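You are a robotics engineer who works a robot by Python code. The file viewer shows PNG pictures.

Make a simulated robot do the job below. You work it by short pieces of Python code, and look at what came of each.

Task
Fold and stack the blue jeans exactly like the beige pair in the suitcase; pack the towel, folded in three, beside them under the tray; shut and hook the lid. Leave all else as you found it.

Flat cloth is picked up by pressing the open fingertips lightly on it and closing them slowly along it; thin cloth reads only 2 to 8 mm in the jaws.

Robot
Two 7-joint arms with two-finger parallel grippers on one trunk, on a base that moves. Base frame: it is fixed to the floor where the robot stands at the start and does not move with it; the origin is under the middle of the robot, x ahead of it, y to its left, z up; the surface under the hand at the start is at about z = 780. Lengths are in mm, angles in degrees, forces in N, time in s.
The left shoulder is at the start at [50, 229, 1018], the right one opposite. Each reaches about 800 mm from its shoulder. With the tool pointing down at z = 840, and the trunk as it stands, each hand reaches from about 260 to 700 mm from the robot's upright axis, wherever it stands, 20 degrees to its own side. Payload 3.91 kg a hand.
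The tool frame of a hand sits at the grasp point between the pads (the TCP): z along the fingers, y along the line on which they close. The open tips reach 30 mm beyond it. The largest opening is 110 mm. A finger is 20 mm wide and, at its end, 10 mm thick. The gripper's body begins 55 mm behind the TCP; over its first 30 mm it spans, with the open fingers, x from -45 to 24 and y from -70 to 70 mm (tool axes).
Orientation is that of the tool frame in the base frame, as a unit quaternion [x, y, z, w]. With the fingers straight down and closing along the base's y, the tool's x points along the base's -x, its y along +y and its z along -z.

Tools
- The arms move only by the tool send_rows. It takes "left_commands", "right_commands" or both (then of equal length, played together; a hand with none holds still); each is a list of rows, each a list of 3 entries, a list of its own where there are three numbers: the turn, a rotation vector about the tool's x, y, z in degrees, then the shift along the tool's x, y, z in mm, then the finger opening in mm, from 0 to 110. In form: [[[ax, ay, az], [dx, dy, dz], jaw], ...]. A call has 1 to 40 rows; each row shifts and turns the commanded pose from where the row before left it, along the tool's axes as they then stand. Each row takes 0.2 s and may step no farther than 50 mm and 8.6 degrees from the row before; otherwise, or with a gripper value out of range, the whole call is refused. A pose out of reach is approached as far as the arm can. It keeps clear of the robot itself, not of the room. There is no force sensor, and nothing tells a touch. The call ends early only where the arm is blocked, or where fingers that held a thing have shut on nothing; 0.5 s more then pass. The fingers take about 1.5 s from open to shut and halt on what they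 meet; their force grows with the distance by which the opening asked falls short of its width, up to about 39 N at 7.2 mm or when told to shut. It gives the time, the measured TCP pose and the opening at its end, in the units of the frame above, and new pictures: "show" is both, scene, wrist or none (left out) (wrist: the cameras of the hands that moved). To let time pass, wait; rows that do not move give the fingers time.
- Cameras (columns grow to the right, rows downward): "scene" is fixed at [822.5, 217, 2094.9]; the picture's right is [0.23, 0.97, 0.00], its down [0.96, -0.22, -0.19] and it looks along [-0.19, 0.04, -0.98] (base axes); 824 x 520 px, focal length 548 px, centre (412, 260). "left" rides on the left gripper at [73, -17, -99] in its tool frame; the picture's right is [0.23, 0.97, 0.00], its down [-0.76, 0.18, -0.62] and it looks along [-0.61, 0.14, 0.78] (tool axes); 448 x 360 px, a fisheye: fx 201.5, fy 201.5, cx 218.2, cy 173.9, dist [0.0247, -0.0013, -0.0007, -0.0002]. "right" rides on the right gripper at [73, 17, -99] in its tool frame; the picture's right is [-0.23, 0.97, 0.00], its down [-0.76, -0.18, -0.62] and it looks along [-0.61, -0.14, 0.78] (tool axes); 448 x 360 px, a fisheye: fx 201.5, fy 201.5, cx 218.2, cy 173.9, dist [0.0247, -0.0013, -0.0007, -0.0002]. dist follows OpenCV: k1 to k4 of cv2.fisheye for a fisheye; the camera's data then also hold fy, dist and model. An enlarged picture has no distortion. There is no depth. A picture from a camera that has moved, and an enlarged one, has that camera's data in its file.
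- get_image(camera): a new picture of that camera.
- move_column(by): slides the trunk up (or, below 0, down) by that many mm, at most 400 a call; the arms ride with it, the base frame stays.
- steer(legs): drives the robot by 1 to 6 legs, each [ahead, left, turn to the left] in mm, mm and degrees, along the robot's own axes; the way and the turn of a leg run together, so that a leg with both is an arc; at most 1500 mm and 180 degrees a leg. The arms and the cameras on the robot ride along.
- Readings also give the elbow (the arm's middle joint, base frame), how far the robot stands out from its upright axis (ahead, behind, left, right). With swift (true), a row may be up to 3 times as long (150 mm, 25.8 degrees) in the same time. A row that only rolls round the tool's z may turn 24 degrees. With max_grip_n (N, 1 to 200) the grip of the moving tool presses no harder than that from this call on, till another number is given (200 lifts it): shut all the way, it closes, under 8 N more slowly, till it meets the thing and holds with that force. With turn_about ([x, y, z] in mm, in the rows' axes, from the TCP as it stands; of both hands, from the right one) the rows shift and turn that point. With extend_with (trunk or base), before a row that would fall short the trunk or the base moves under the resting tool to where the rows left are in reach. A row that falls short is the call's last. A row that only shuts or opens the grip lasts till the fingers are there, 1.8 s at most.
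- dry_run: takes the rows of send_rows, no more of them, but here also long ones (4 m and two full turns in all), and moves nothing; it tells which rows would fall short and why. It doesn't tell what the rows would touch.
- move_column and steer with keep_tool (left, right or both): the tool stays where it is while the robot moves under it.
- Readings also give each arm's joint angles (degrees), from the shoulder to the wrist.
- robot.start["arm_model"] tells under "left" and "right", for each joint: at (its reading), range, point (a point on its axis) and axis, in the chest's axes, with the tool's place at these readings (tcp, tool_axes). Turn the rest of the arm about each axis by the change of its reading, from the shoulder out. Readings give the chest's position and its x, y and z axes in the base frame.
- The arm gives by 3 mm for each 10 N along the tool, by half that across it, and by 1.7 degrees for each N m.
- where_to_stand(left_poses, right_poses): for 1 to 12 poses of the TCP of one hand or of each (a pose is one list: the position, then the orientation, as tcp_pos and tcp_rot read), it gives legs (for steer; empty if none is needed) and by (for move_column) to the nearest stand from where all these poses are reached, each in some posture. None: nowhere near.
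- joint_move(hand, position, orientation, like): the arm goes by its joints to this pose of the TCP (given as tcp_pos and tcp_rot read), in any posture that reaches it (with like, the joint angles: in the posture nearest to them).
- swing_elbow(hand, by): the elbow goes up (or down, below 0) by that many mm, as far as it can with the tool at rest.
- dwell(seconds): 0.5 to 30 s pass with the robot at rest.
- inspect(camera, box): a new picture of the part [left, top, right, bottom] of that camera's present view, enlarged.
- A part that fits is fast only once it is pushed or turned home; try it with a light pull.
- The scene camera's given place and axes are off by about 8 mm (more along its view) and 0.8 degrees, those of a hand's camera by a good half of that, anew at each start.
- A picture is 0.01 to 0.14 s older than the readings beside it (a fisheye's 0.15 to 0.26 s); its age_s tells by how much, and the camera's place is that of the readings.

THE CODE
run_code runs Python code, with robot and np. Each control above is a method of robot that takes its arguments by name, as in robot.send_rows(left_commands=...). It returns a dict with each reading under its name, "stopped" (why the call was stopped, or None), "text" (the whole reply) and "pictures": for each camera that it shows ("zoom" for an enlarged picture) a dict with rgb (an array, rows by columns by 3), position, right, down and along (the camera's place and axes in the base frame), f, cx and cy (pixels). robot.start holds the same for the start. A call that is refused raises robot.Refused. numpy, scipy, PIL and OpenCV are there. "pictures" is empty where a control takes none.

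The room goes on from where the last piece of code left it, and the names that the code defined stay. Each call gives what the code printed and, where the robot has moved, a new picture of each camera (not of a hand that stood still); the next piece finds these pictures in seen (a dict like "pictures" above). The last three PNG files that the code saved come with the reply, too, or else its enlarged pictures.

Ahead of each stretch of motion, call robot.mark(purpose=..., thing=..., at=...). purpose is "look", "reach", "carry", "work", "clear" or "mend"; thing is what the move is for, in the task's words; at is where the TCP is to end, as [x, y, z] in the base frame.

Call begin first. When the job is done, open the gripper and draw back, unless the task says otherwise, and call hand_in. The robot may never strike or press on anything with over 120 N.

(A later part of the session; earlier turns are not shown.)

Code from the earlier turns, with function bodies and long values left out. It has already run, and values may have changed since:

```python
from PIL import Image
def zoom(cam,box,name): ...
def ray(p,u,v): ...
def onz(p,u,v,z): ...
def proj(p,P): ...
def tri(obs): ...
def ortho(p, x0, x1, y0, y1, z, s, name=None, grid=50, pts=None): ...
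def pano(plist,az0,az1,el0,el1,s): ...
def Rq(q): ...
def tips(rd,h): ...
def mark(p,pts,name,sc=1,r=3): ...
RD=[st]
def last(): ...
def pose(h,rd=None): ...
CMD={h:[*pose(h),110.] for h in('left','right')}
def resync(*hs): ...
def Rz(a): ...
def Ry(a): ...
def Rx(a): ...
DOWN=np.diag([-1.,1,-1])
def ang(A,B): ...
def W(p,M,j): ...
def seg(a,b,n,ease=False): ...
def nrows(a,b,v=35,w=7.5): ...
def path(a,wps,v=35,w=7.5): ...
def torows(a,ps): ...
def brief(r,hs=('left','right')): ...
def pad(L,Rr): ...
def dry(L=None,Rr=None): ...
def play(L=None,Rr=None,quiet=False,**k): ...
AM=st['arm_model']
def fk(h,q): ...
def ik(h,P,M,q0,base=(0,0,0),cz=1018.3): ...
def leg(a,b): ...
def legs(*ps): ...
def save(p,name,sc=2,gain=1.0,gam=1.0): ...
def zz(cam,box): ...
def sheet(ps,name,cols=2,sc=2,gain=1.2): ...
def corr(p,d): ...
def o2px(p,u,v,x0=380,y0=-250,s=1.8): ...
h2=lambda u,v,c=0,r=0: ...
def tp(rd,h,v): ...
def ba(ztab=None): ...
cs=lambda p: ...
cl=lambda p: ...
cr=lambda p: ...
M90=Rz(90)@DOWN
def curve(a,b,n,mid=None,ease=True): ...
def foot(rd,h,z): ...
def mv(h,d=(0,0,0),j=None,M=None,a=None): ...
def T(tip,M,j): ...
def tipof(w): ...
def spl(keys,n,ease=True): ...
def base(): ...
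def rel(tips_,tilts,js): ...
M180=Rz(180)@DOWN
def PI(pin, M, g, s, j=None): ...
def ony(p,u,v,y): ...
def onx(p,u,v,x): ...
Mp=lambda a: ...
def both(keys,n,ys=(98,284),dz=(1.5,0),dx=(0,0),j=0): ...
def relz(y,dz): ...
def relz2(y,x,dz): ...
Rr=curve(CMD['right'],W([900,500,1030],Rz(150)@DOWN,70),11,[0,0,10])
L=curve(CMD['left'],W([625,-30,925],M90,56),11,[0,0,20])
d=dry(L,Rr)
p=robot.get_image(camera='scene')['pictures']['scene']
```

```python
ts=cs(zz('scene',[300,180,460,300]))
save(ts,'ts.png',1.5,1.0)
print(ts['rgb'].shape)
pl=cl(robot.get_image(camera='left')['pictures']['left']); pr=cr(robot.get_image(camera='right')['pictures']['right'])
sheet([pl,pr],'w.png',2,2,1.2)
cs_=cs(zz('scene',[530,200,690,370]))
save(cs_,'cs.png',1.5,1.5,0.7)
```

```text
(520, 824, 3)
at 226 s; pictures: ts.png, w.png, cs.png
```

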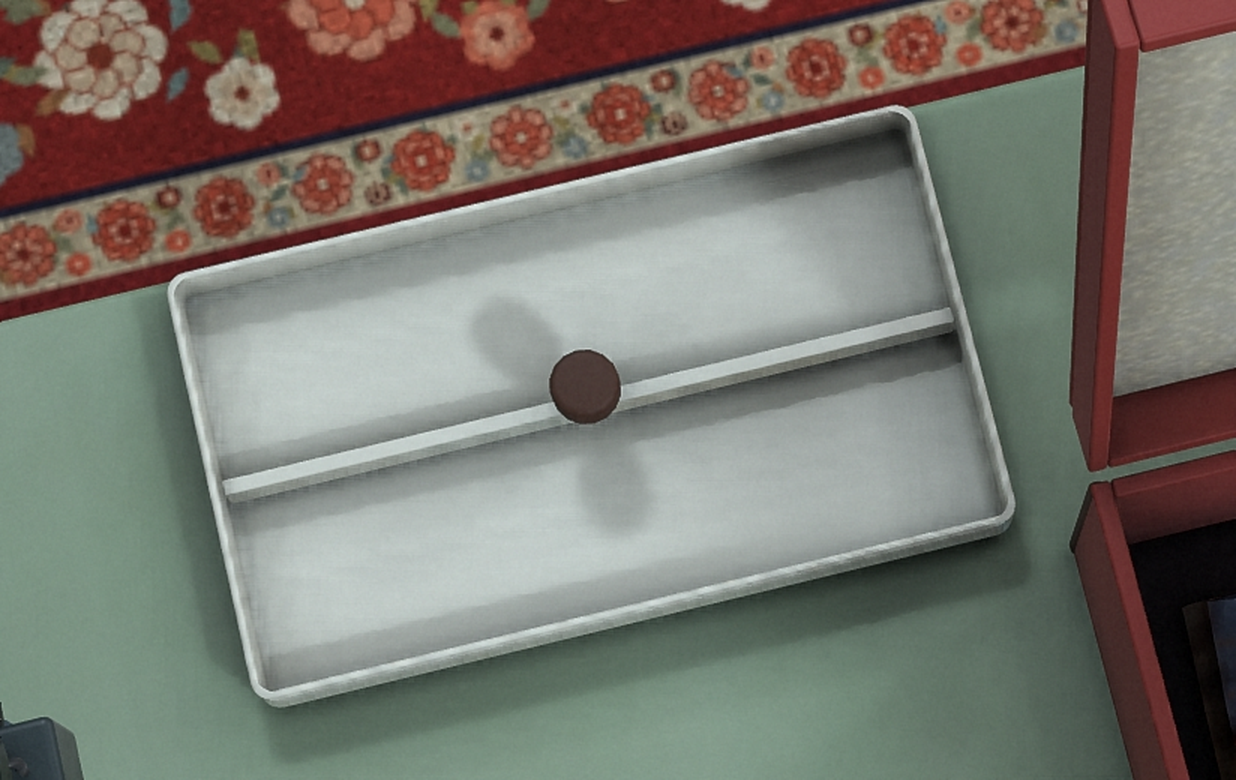

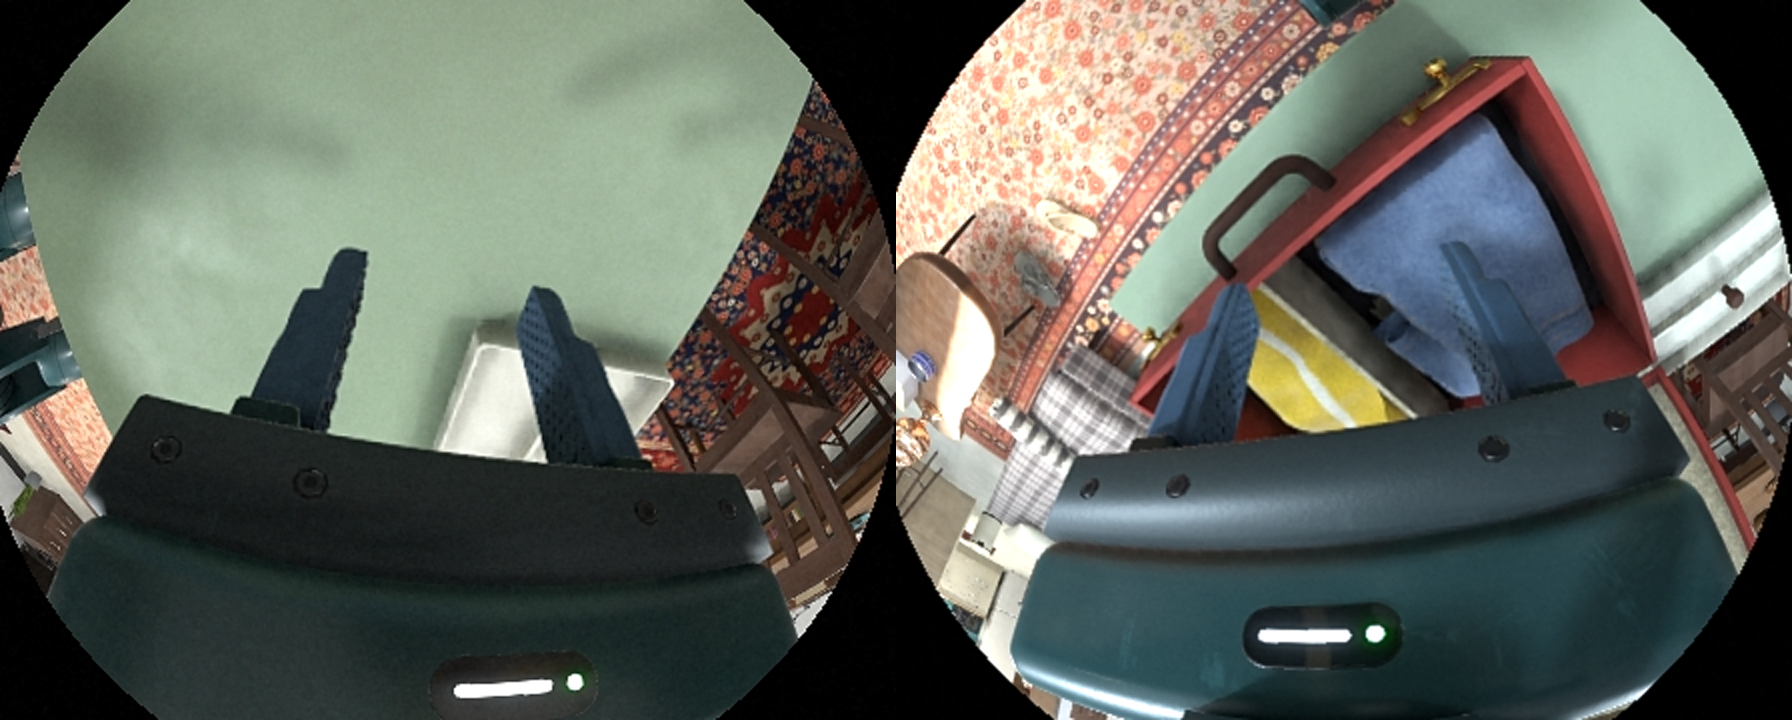

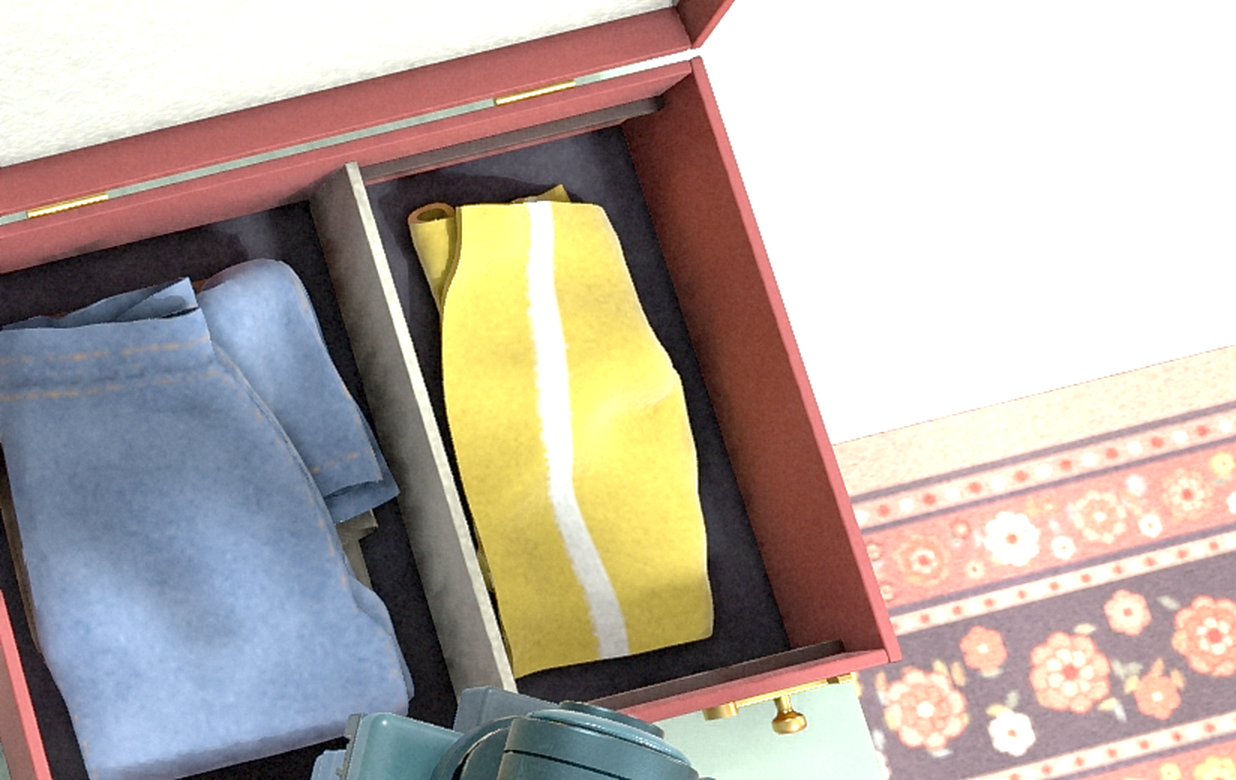

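```python
zr=cr(zz('right',[365,90,448,200])); zl=cl(zz('left',[210,140,350,250]))
print(zr['rgb'].shape,zl['rgb'].shape)
save(zr,'zr.png',2,1.0); save(zl,'zl.png',2,1.0)
ortho(ts,400,600,30,360,812,4,'to.png',grid=20)
```

```text
(448, 448, 3) (448, 448, 3)
at 226 s; pictures: zr.png, zl.png, to.png
```

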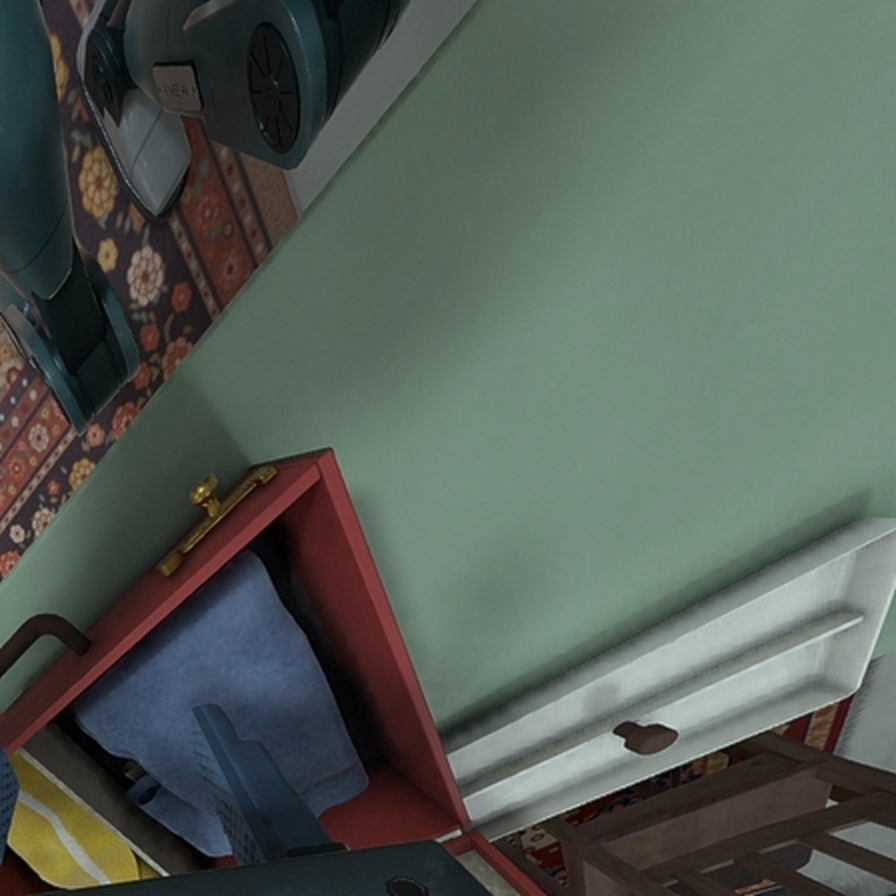

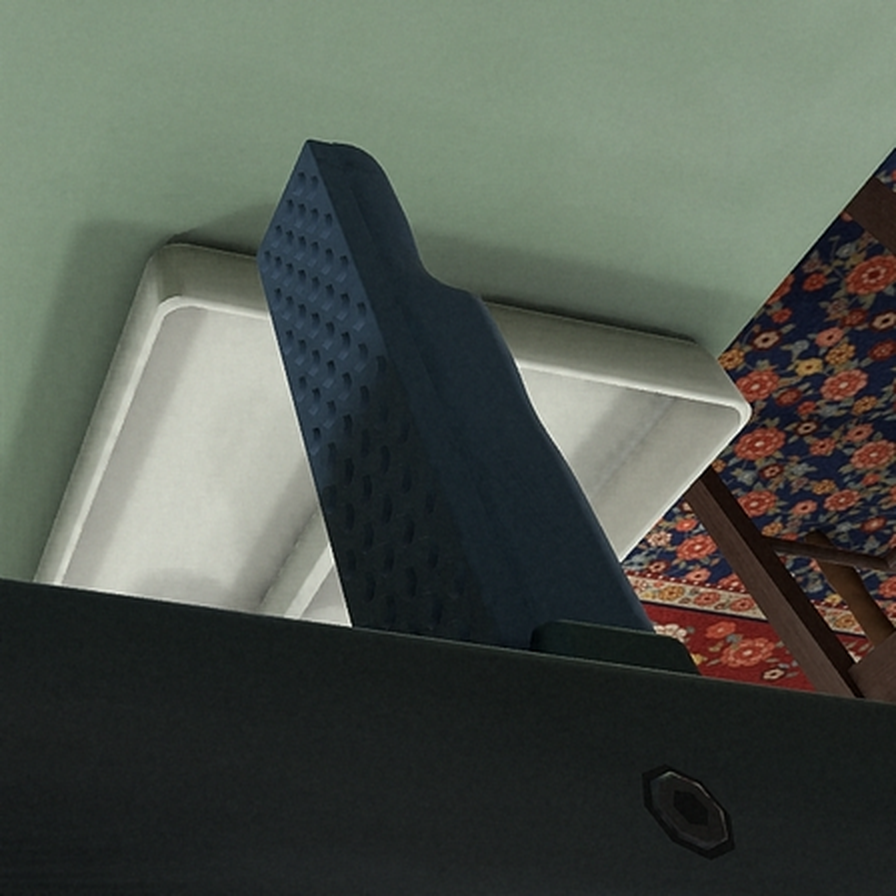

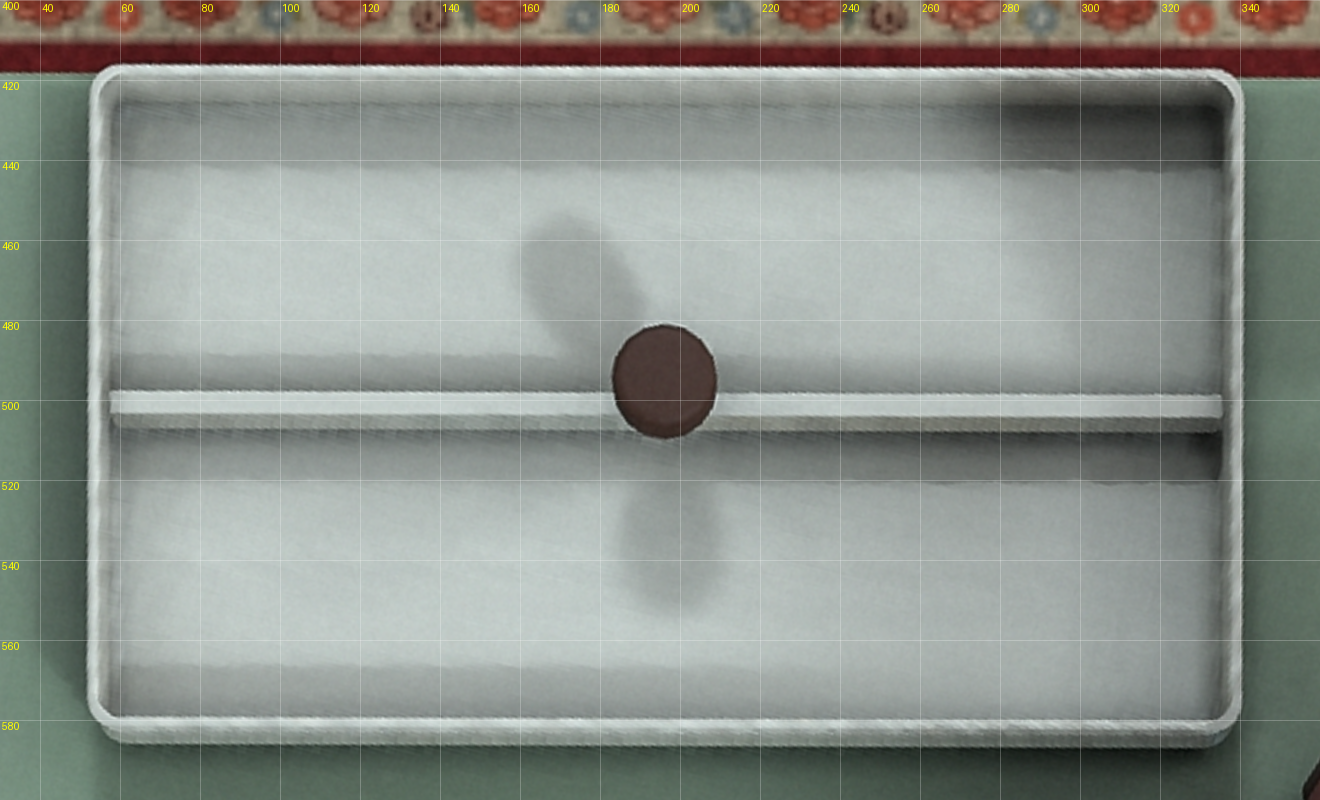

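```python
c1=cs(zz('scene',[535,205,645,275])); c2=cs(zz('scene',[570,310,680,380]))
def gam(p,g=1.3,ga=0.75):
    q=dict(p); q['rgb']=(np.clip((p['rgb']/255.)**ga*g,0,1)*255).astype(np.uint8); return q
ortho(gam(c1,1.1),575,650,570,790,897,6,'c1.png',grid=10)
ortho(gam(c2,1.1),850,925,570,790,897,6,'c2.png',grid=10)
ortho(gam(cs_,1.1),580,910,570,790,876,3,'c3.png',grid=20)
```

```text
at 226 s; pictures: c1.png, c2.png, c3.png
```

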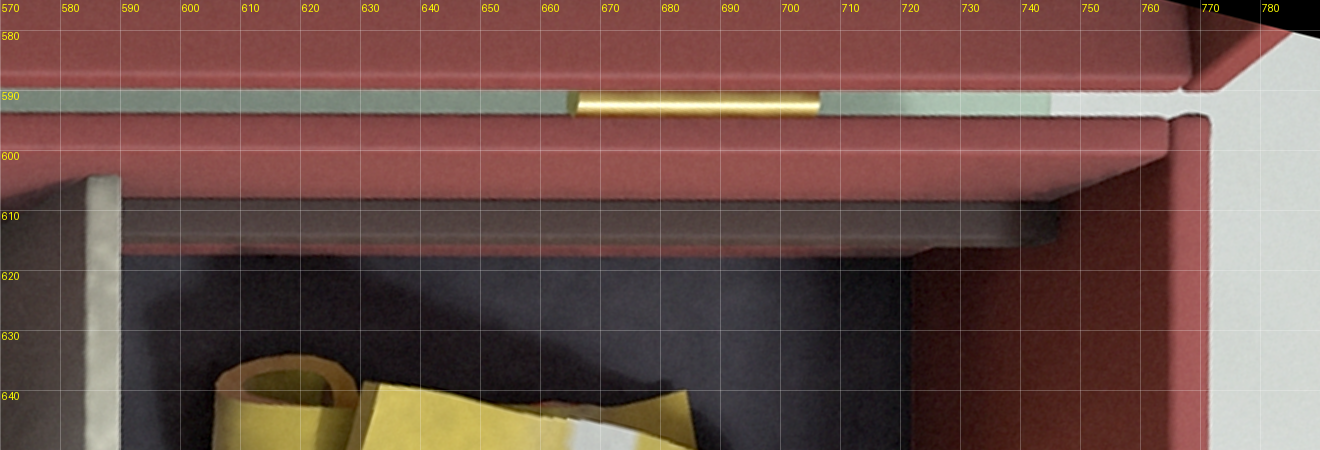

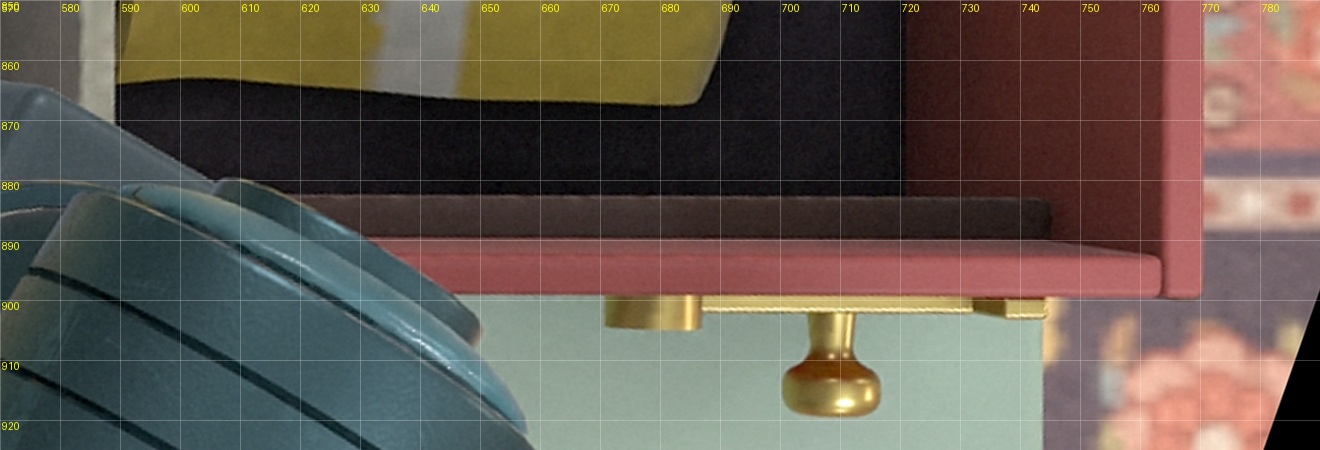

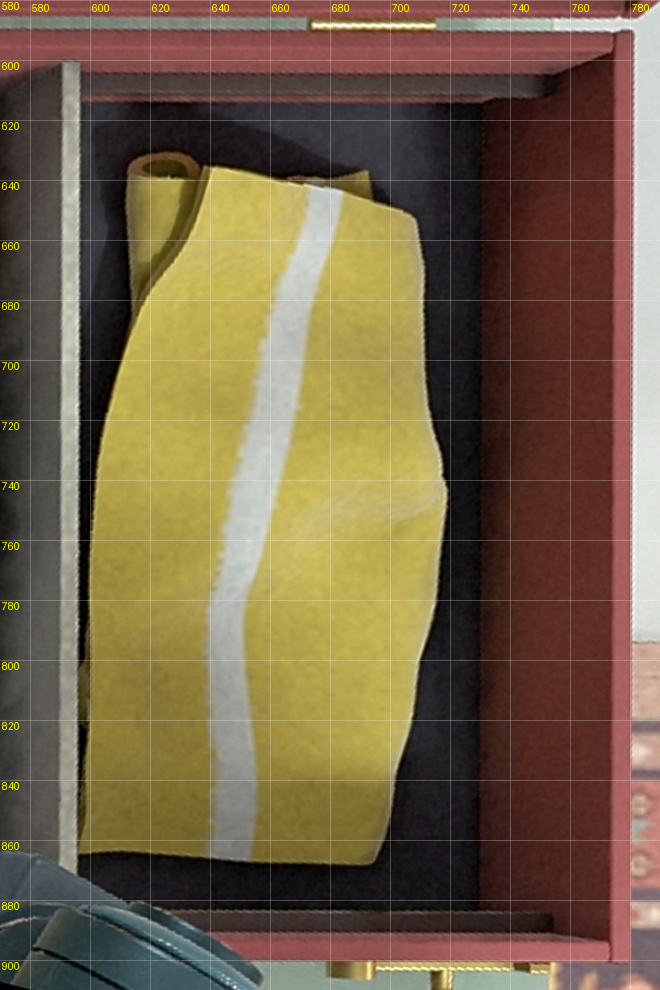

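```python
print(AM['left']['range']);print(AM['right']['range'])
qL=np.array(last()['left_joint angles']);qR=np.array(last()['right_joint angles']);print(qL,qR)
HG=np.array([592.,564,897])
def track(h,ws,q0,b,cz):
    q=np.array(q0,float);rg=np.array(AM[h]['range']);worst=0;mm=1e9;qs=[]
    for w in ws:
        q,e,pts=ik(h,w[0],w[1],q,b,cz);worst=max(worst,e);m=np.minimum(q-rg[:,0],rg[:,1]-q);qs.append(q)
        if m.min()<mm: mm=m.min();jj=m.argmin()+1
    return round(worst,1),round(mm,1),jj,qs
def lidpose(th,tilt,r=318,n=28,j=60):
    u=np.array([np.cos(np.radians(th)),0,np.sin(np.radians(th))]);v=np.array([-u[2],0,u[0]])
    c=HG+r*u+n*v;M=Ry(tilt)@M180
    return W(c-M@np.array([0,0,15.]),M,j)
for b in [(1240,560,180),(1260,560,180),(1260,600,180),(1260,640,180),(1280,600,180),(1280,680,180),(1260,560,172)]:
  for cz in (1117,1200):
    a=track('left',[W((746,680,z),M180,20) for z in (990,950,907)],qL,b,cz)
    ws=[lidpose(100-100*t,70-45*t) for t in np.linspace(0,1,8)]
    l=track('right',ws,qR,b,cz);l2=track('left',ws,qL,b,cz)
    Mh=Ry(22)@M180
    hA=track('left',[T((915,399,840),Mh,20),T((915,424,885),Mh,20)],qL,b,cz)
    hB=track('right',[T((915,729,840),Mh,20),T((915,704,885),Mh,20)],qR,b,cz)
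    print(b,cz,'tray',a[:3],'lidR',l[:3],'lidL',l2[:3],'A',hA[:3],'B',hB[:3])
```

```text
[[-66.0, 170.0], [-23.0, 147.0], [-147.0, 147.0], [2.0, 144.0], [-164.0, 164.0], [-115.0, 115.0], [-172.0, 172.0]]
[[-66.0, 170.0], [-23.0, 147.0], [-147.0, 147.0], [2.0, 144.0], [-164.0, 164.0], [-115.0, 115.0], [-172.0, 172.0]]
[  98.4   31.4 -108.    60.1  103.2  -81.8  -63.3] [ 129.6   70.6 -111.   129.9  -69.6   94.7  -92.2]
(1240, 560, 180) 1117 tray (np.float64(0.0), np.float64(7.7), np.int64(2)) lidR (np.float64(0.0), np.float64(14.5), np.int64(4)) lidL (np.float64(0.0), np.float64(13.1), np.int64(6)) A (np.float64(12.2), np.float64(1.0), np.int64(4)) B (np.float64(14.7), np.float64(1.0), np.int64(4))
(1240, 560, 180) 1200 tray (np.float64(0.0), np.float64(5.9), np.int64(2)) lidR (np.float64(0.0), np.float64(14.2), np.int64(4)) lidL (np.float64(0.0), np.float64(3.5), np.int64(6)) A (np.float64(0.0), np.float64(2.9), np.int64(4)) B (np.float64(0.0), np.float64(2.3), np.int64(4))
(1260, 560, 180) 1117 tray (np.float64(0.0), np.float64(5.6), np.int64(2)) lidR (np.float64(0.0), np.float64(17.4), np.int64(4)) lidL (np.float64(0.0), np.float64(18.7), np.int64(4)) A (np.float64(0.0), np.float64(1.4), np.int64(4)) B (np.float64(0.8), np.float64(1.0), np.int64(4))
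(1260, 560, 180) 1200 tray (np.float64(0.0), np.float64(3.3), np.int64(2)) lidR (np.float64(0.0), np.float64(17.1), np.int64(4)) lidL (np.float64(0.0), np.float64(10.5), np.int64(6)) A (np.float64(0.0), np.float64(6.2), np.int64(4)) B (np.float64(0.0), np.float64(5.6), np.int64(4))
(1260, 600, 180) 1117 tray (np.float64(0.0), np.float64(13.7), np.int64(2)) lidR (np.float64(0.1), np.float64(10.8), np.int64(2)) lidL (np.float64(0.0), np.float64(12.6), np.int64(4)) A (np.float64(8.3), np.float64(1.0), np.int64(4)) B (np.float64(0.0), np.float64(3.9), np.int64(4))
(1260, 600, 180) 1200 tray (np.float64(0.0), np.float64(12.0), np.int64(2)) lidR (np.float64(0.0), np.float64(14.2), np.int64(2)) lidL (np.float64(0.0), np.float64(7.8), np.int64(6)) A (np.float64(0.0), np.float64(3.8), np.int64(4)) B (np.float64(0.0), np.float64(9.0), np.int64(4))
(1260, 640, 180) 1117 tray (np.float64(0.0), np.float64(20.7), np.int64(2)) lidR (np.float64(3.1), np.float64(1.0), np.int64(2)) lidL (np.float64(0.0), np.float64(7.3), np.int64(4)) A (np.float64(12.9), np.float64(1.0), np.int64(4)) B (np.float64(0.0), np.float64(7.8), np.int64(4))
(1260, 640, 180) 1200 tray (np.float64(0.0), np.float64(19.3), np.int64(2)) lidR (np.float64(0.1), np.float64(4.6), np.int64(2)) lidL (np.float64(0.0), np.float64(6.9), np.int64(4)) A (np.float64(0.0), np.float64(2.7), np.int64(4)) B (np.float64(0.0), np.float64(13.3), np.int64(4))
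(1280, 600, 180) 1117 tray (np.float64(0.0), np.float64(11.6), np.int64(2)) lidR (np.float64(0.6), np.float64(1.6), np.int64(2)) lidL (np.float64(0.0), np.float64(15.9), np.int64(4)) A (np.float64(0.0), np.float64(2.7), np.int64(4)) B (np.float64(0.0), np.float64(7.5), np.int64(4))
(1280, 600, 180) 1200 tray (np.float64(0.0), np.float64(9.5), np.int64(2)) lidR (np.float64(0.0), np.float64(9.7), np.int64(2)) lidL (np.float64(0.0), np.float64(14.7), np.int64(6)) A (np.float64(0.0), np.float64(7.4), np.int64(4)) B (np.float64(0.0), np.float64(12.3), np.int64(4))
(1280, 680, 180) 1117 tray (np.float64(0.0), np.float64(25.9), np.int64(2)) lidR (np.float64(35.1), np.float64(1.0), np.int64(2)) lidL (np.float64(0.0), np.float64(6.7), np.int64(4)) A (np.float64(0.0), np.float64(1.8), np.int64(4)) B (np.float64(0.0), np.float64(15.9), np.int64(4))
(1280, 680, 180) 1200 tray (np.float64(0.0), np.float64(24.4), np.int64(2)) lidR (np.float64(24.0), np.float64(1.0), np.int64(2)) lidL (np.float64(0.0), np.float64(6.2), np.int64(4)) A (np.float64(0.0), np.float64(6.6), np.int64(4)) B (np.float64(0.0), np.float64(21.6), np.int64(4))
(1260, 560, 172) 1117 tray (np.float64(0.0), np.float64(18.3), np.int64(2)) lidR (np.float64(0.1), np.float64(1.2), np.int64(2)) lidL (np.float64(0.0), np.float64(7.4), np.int64(6)) A (np.float64(22.8), np.float64(1.0), np.int64(4)) B (np.float64(0.0), np.float64(7.3), np.int64(4))
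(1260, 560, 172) 1200 tray (np.float64(0.0), np.float64(16.7), np.int64(2)) lidR (np.float64(0.0), np.float64(6.8), np.int64(2)) lidL (np.float64(0.0), np.float64(1.0), np.int64(6)) A (np.float64(2.8), np.float64(1.0), np.int64(4)) B (np.float64(0.0), np.float64(11.7), np.int64(4))
at 226 s; pictures: none, as the robot has not moved
```

```python
robot.mark(purpose='reach',thing='tray knob',at=[499,196,842])
r=robot.steer(legs=legs((1128,452,180)));RD.append(r);resync();brief(r);print(r['text'][:300])
pl=cl(robot.get_image(camera='left')['pictures']['left']); pr=cr(robot.get_image(camera='right')['pictures']['right'])
sheet([pl,pr],'w.png',2,2,1.2)
```

```text
t 228.7 stopped None base [1132.2, 452.5, 179.8] chest [1131.2, 454.3, 1117.4]
left [533.1 197.4 924.5] err [0. 0. 0.] aerr 0.0 jaw 55.9 elb [808.0, 80.0, 1152.0] q [98.4, 31.4, -108.0, 60.0, 103.2, -81.9, -63.4]
right [ 809.4  727.3 1030.4] err [0. 0. 0.] aerr 0.0 jaw 69.1 elb [985.2, 969.1, 1189.0] q [129.6, 70.5, -111.0, 129.8, -69.5, 94.7, -92.1]
time: 228.7
left_tcp_pos: [533.1, 197.4, 924.5]
left_tcp_rot: [0.707, -0.707, -0.001, -0.001]
left_gripper_width: 55.9
left_joint angles: [98.4, 31.4, -108.0, 60.0, 103.2, -81.9, -63.4]
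left_elbow: [808.0, 80.0, 1152.0]
right_tcp_pos: [809.4, 727.3, 1030.4]
right_tcp_rot: [0.966, -0.26, 0.002, 0.001
at 229 s; pictures: scene, right, left, w.png
```

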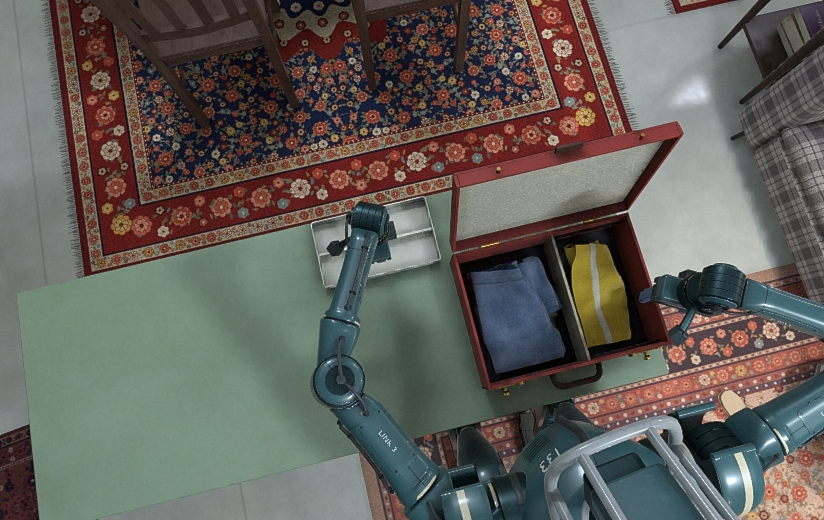

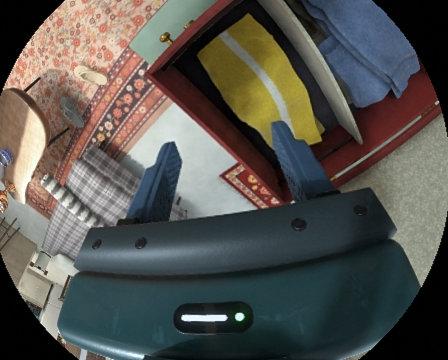

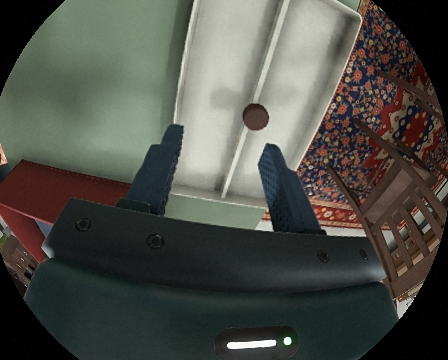

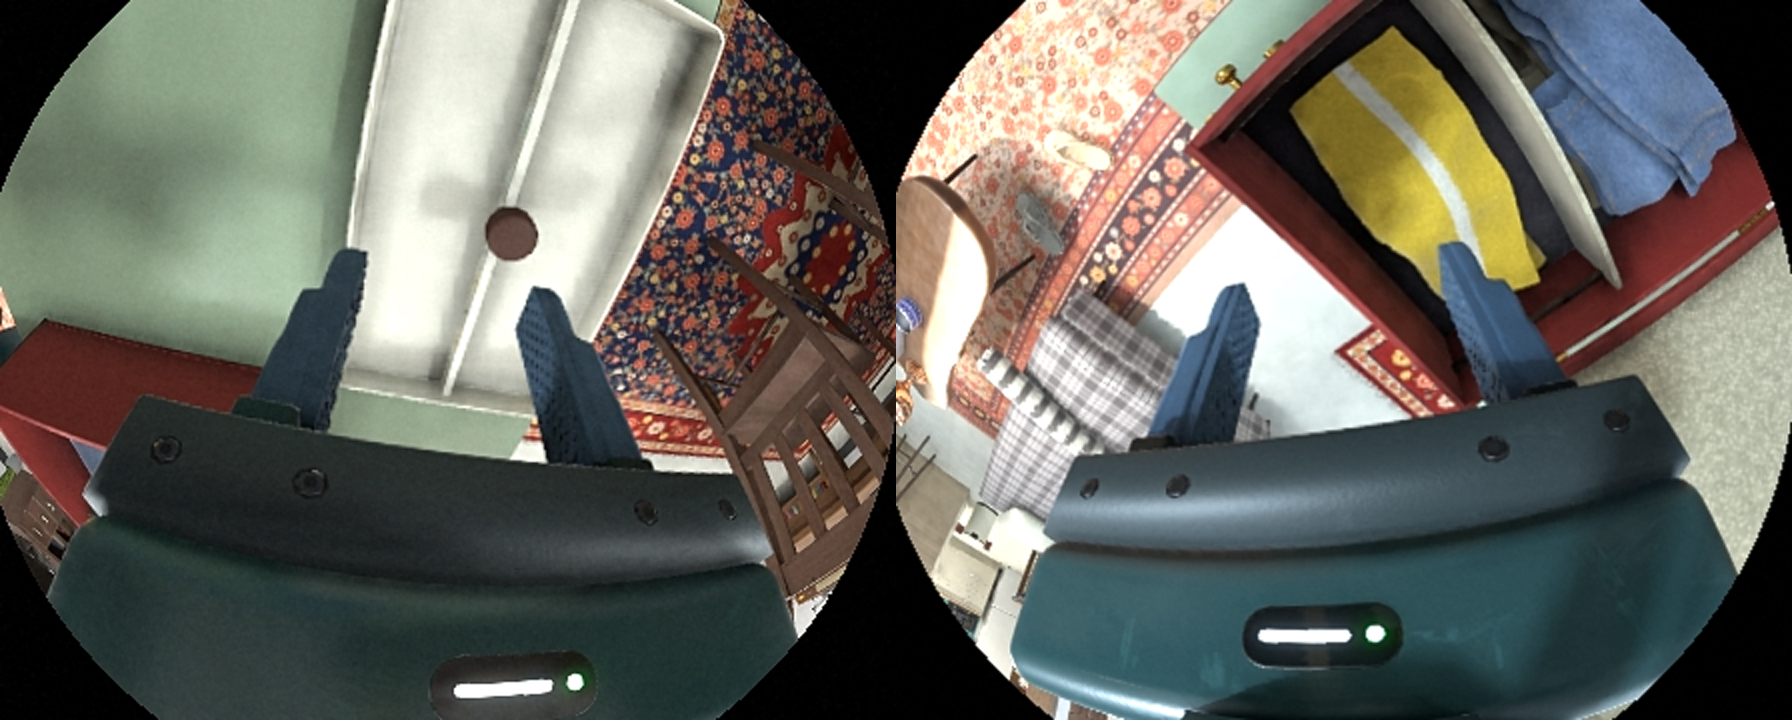

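```python
zl=cl(zz('left',[215,75,295,155])); zr2=cr(zz('right',[190,5,330,150]))
sheet([zl,zr2],'z.png',2,2,1.3)
ortho(gam(zr2,1.2),590,900,590,775,810,3,'tr.png',grid=20)
ortho(gam(cs_,1.0),590,900,590,775,810,3,'tsc.png',grid=20)
a=Image.open('tr.png');b=Image.open('tsc.png');o=Image.new('RGB',(a.width*2,a.height));o.paste(a,(0,0));o.paste(b,(a.width,0));o.save('cmp.png')
ortho(pl,400,600,30,360,812,4,'tl.png',grid=20)
sheet([zl,zr2],'z.png',2,2,1.3)
```

```text
at 229 s; pictures: cmp.png, tl.png, z.png
```

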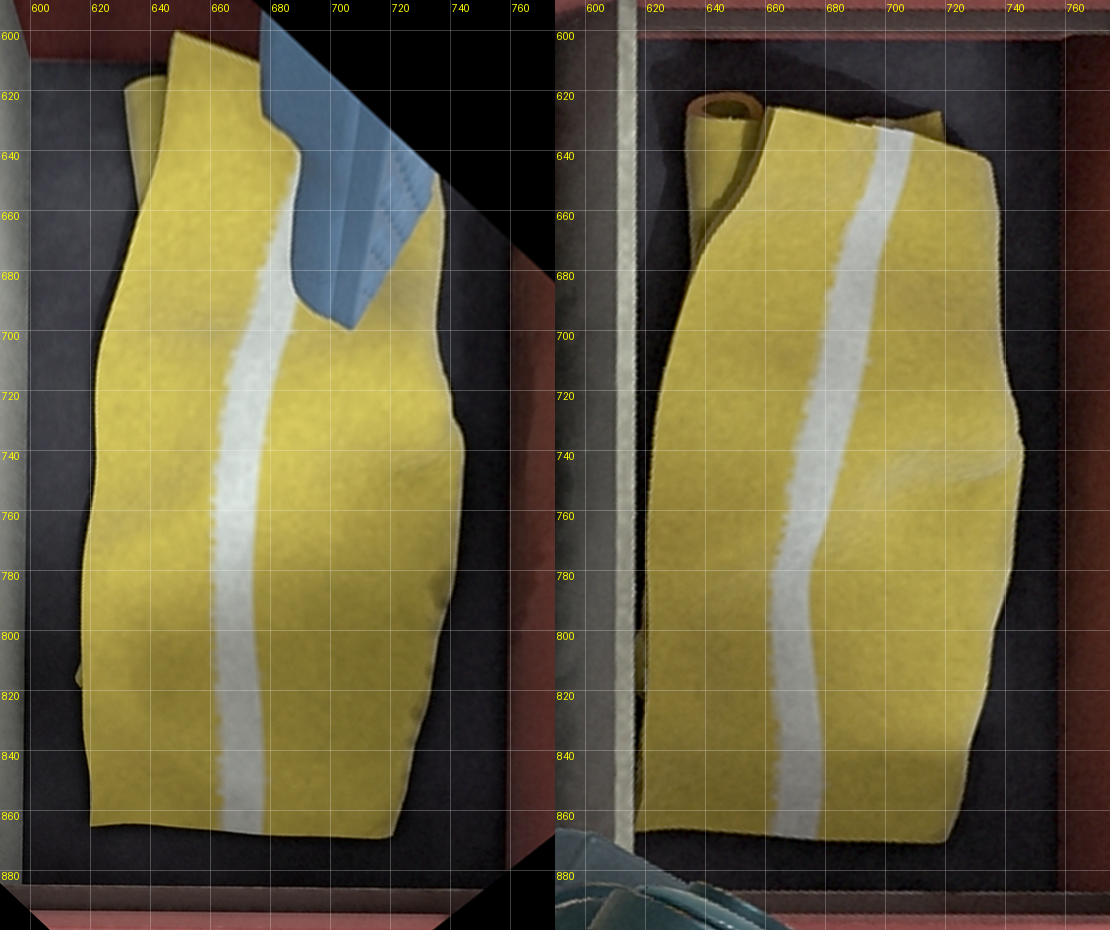

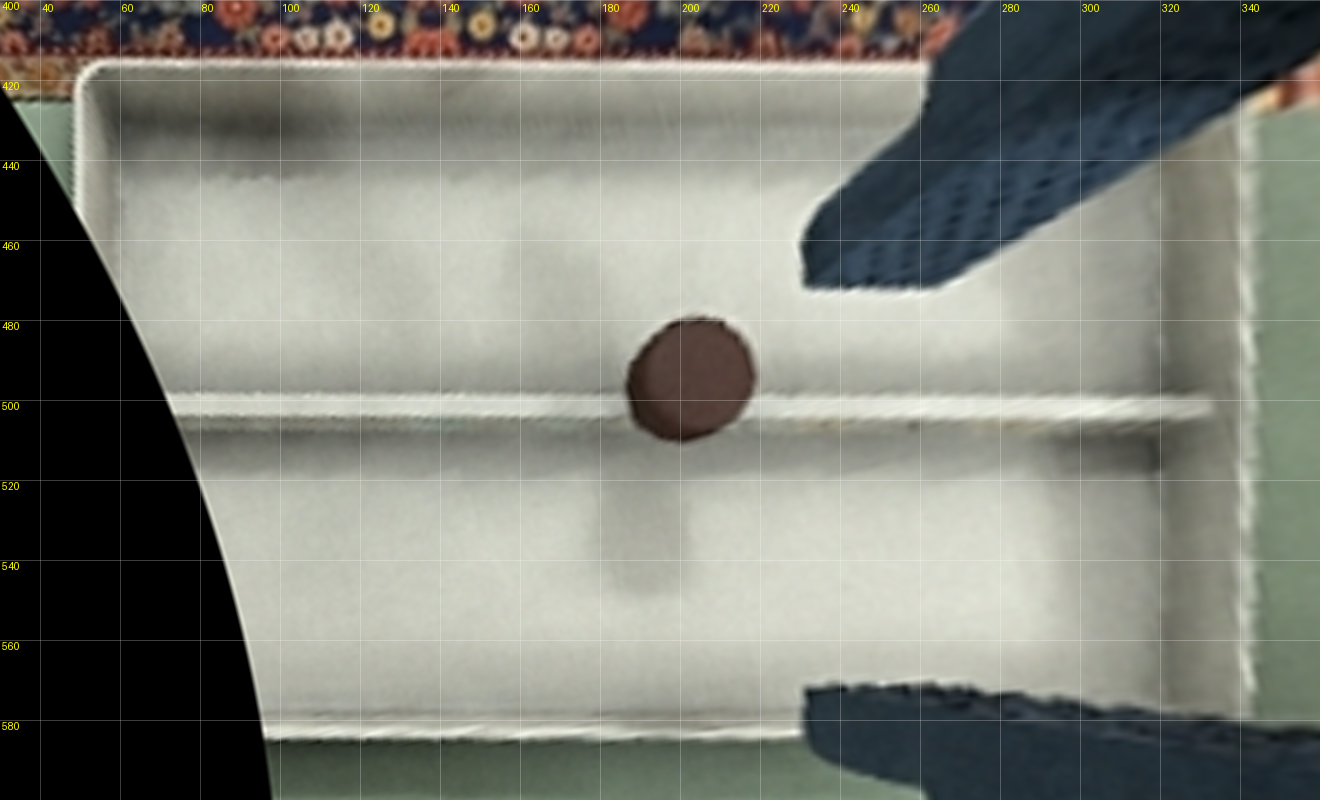

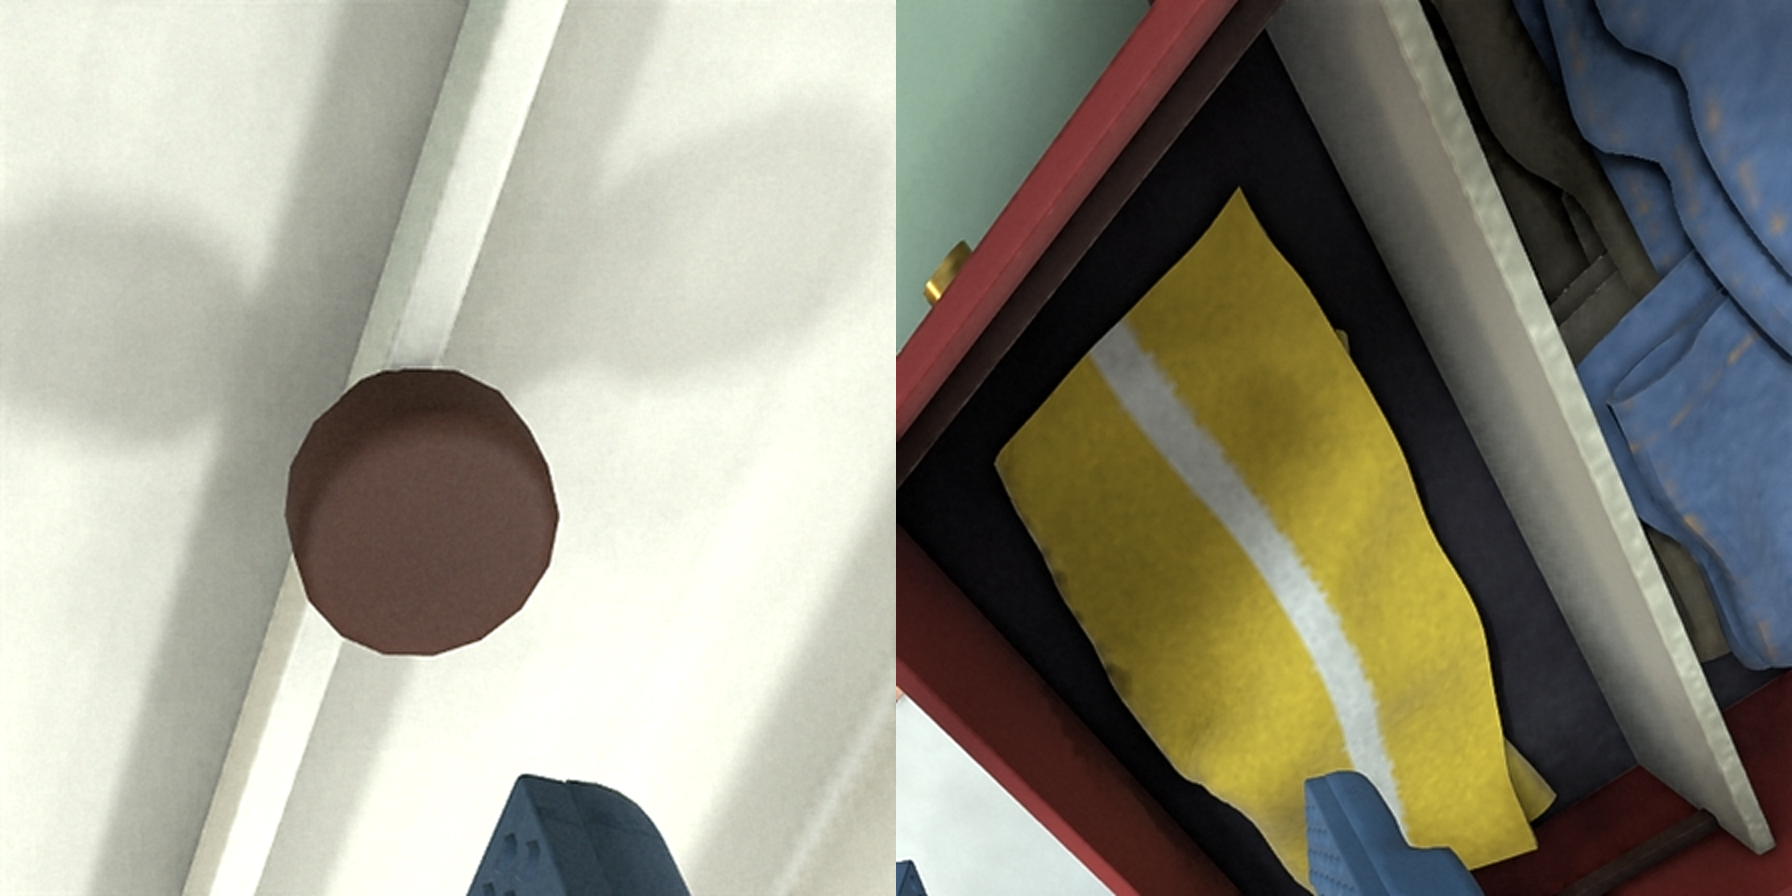

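```python
def stripe_pts(p,z=810,x0=605,x1=866):
    s=3;I=np.array(ortho(p,590,900,590,775,z,s,None,grid=0)).astype(float)
    sat=(I.max(2)-I.min(2))/np.maximum(I.max(2),1);m=(sat<0.18)&(I.mean(2)>80)
    out=[]
    for x in np.arange(x0,x1,2):
        row=m[int((x-590)*s),int((650-590)*s):int((720-590)*s)]
        idx=np.nonzero(row)[0]
        if len(idx)>20: out.append((x,650+np.percentile(idx,2)/s,z))
    return np.array(out)
A=stripe_pts(gam(zr2,1.2),x0=664);B=stripe_pts(gam(cs_,1.0),x0=636)
Cr=np.array(zr2['position']);Cs=np.array(cs_['position']);print(Cr,Cs)
for a in A[::6]:
    best=None
    for z in np.arange(795,870,0.5):
        P=Cr+(a-Cr)*(z-Cr[2])/(a[2]-Cr[2]);Q=Cs+(P-Cs)*(810-Cs[2])/(P[2]-Cs[2])
        e=abs(np.interp(Q[0],B[:,0],B[:,1])-Q[1])
        if best is None or e<best[0]:best=(e,P)
    print(best[1].round(0),round(best[0],1))
def tri_o(a,b):
    return tri([(zr2,*proj(zr2,[a[0],a[1],810])),(cs_,*proj(cs_,[b[0],b[1],810]))])
print('top corner far',tri_o((600,648),(625.5,661)))
print('near -y',tri_o((865.3,620),(867,617)));print('near +y',tri_o((868.5,720),(870.5,720)))
print('bump',tri_o((738,744.5),(740,746)))
print('knob top',tri([(zl,*h2(432,535)),(ts,*proj(ts,[494,196,812]))]), tri([(zl,*h2(432,535)),(zr,*h2(655,741))]))
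for z in (830,835,840): print(onz(zl,*h2(432,535),z))
```

```text
[ 865.00617891  677.51020996 1132.72200788] [ 817.08798754  214.71883862 2101.26445734]
[680. 680. 823.] 0.0
[691. 677. 823.] 0.0
[704. 674. 826.] 0.0
[719. 669. 832.] 0.1
[729. 667. 830.] 0.0
[739. 665. 828.] 0.1
[750. 664. 827.] 0.1
[762. 662. 826.] 0.0
[771. 662. 821.] 0.1
[781. 661. 814.] 0.1
[792. 662. 811.] 0.1
[804. 663. 811.] 0.0
[816. 664. 812.] 0.1
[828. 664. 812.] 0.0
[840. 665. 812.] 0.1
[852. 665. 812.] 0.1
[864. 665. 806.] 0.1
top corner far (array([629.91533726, 650.1493327 , 845.07147682]), [1.4, 1.4])
near -y (array([866.26501324, 618.88506483, 804.17256395]), [1.0, 1.0])
near +y (array([869.47651077, 719.76452151, 810.90282813]), [1.0, 1.0])
bump (array([740.43664777, 743.27481643, 816.36858459]), [0.1, 0.1])
knob top (array([499.14833923, 196.27635559, 834.60043096]), [0.5, 0.5]) (array([499.49452212, 195.31798347, 835.21609486]), [0.9, 0.9])
[497.29374127 197.96479966 830.        ]
[498.74412184 196.12424152 835.        ]
[500.19450241 194.28368338 840.        ]
at 229 s; pictures: none, as the robot has not moved
```

```python
a=CMD['left']
L=seg(a,W((499,196,880),M90,48),4)+seg(W((499,196,880),M90,48),W((499,196,842),M90,44),4,True)
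d=dry(L)
if 'every row is in reach' in d['text']:
    robot.mark(purpose='reach',thing='tray knob',at=[499,196,842])
    r=play(L)
    zl=cl(zz('left',[160,100,290,230]));save(zl,'zl.png',2,1.0)
    print(onz(zl,224,224,835))
    q=proj(zl,[[499,196,835]]);print(q*2)
```

```text
every row is in reach
t 230.7 stopped None base [1132.4, 452.0, 179.8] chest [1131.5, 453.4, 1117.3]
left [499.2 195.2 842.1] err [ 0.2 -0.8  0.1] aerr 0.3 jaw 45.1 elb [786.0, 131.9, 1095.0] q [86.7, 21.0, -105.9, 38.3, 101.5, -77.3, -73.6]
[498.11522983 197.3811649  835.        ]
[[442.68456064 435.19635214]]
at 231 s; pictures: scene, left, zl.png
```

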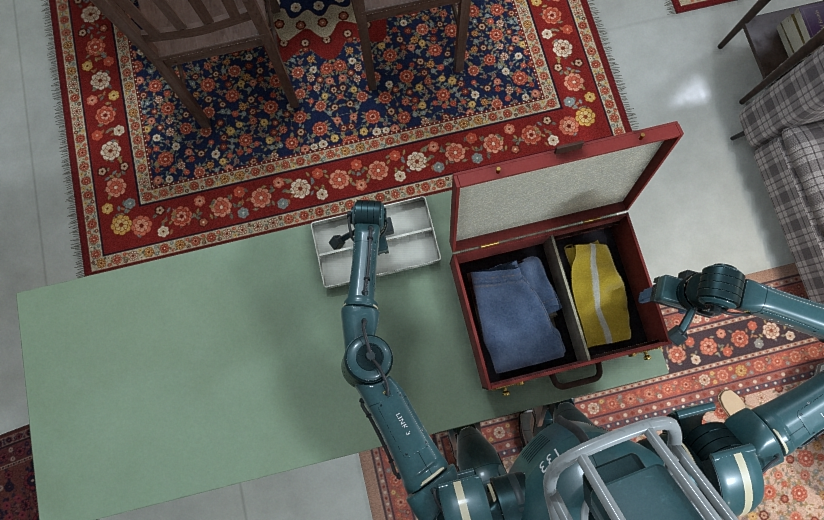

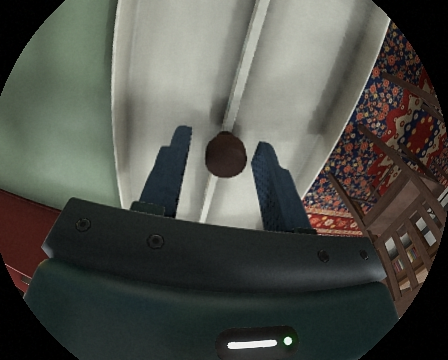

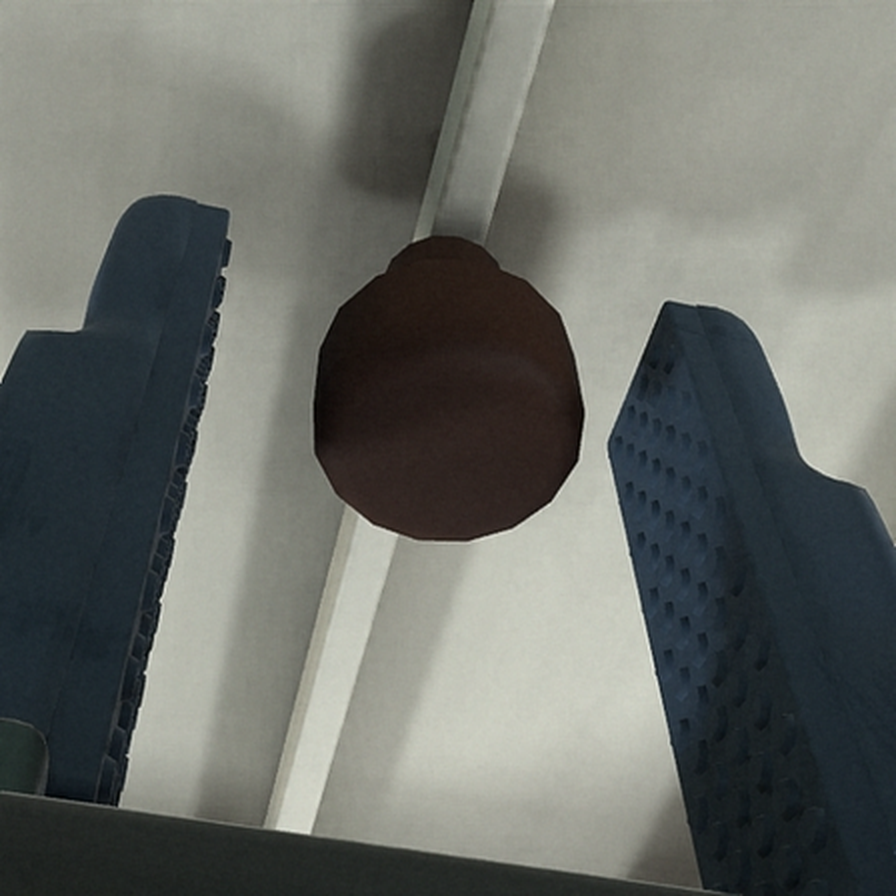

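```python
robot.mark(purpose='reach',thing='tray knob',at=[499,196,842])
r=play([mv('left',j=0)],max_grip_n=200)
print(r['left_gripper_width'])
z0=cl(robot.get_image(camera='left')['pictures']['left'])
if 20<r['left_gripper_width']<30:
    robot.mark(purpose='carry',thing='tray',at=[746,680,908])
    r=robot.move_column(by=85);RD.append(r);resync();brief(r)
    z1=cl(robot.get_image(camera='left')['pictures']['left'])
    sheet([z0,z1],'z.png',2,2,1.0)
```

```text
t 231.5 stopped None base [1132.4, 452.0, 179.8] chest [1131.6, 453.4, 1117.3]
left [499.3 195.1 842. ] err [ 0.3 -0.9  0. ] aerr 0.4 jaw 24.7 elb [786.0, 131.0, 1095.0] q [86.7, 21.1, -105.9, 38.4, 101.4, -77.2, -73.5]
24.7
t 233.3 stopped None base [1132.4, 452.0, 179.8] chest [1131.2, 453.6, 1201.4]
left [499.7 195.1 926.6] err [0. 0. 0.] aerr 0.0 jaw 24.7 elb [785.9, 131.2, 1182.8] q [87.6, 21.2, -108.2, 39.1, 103.5, -76.5, -73.4]
right [ 809.   726.1 1115.3] err [0. 0. 0.] aerr 0.0 jaw 69.1 elb [984.8, 968.0, 1274.1] q [130.1, 70.4, -111.4, 129.7, -69.4, 94.7, -92.2]
at 233 s; pictures: scene, right, left, z.png
```

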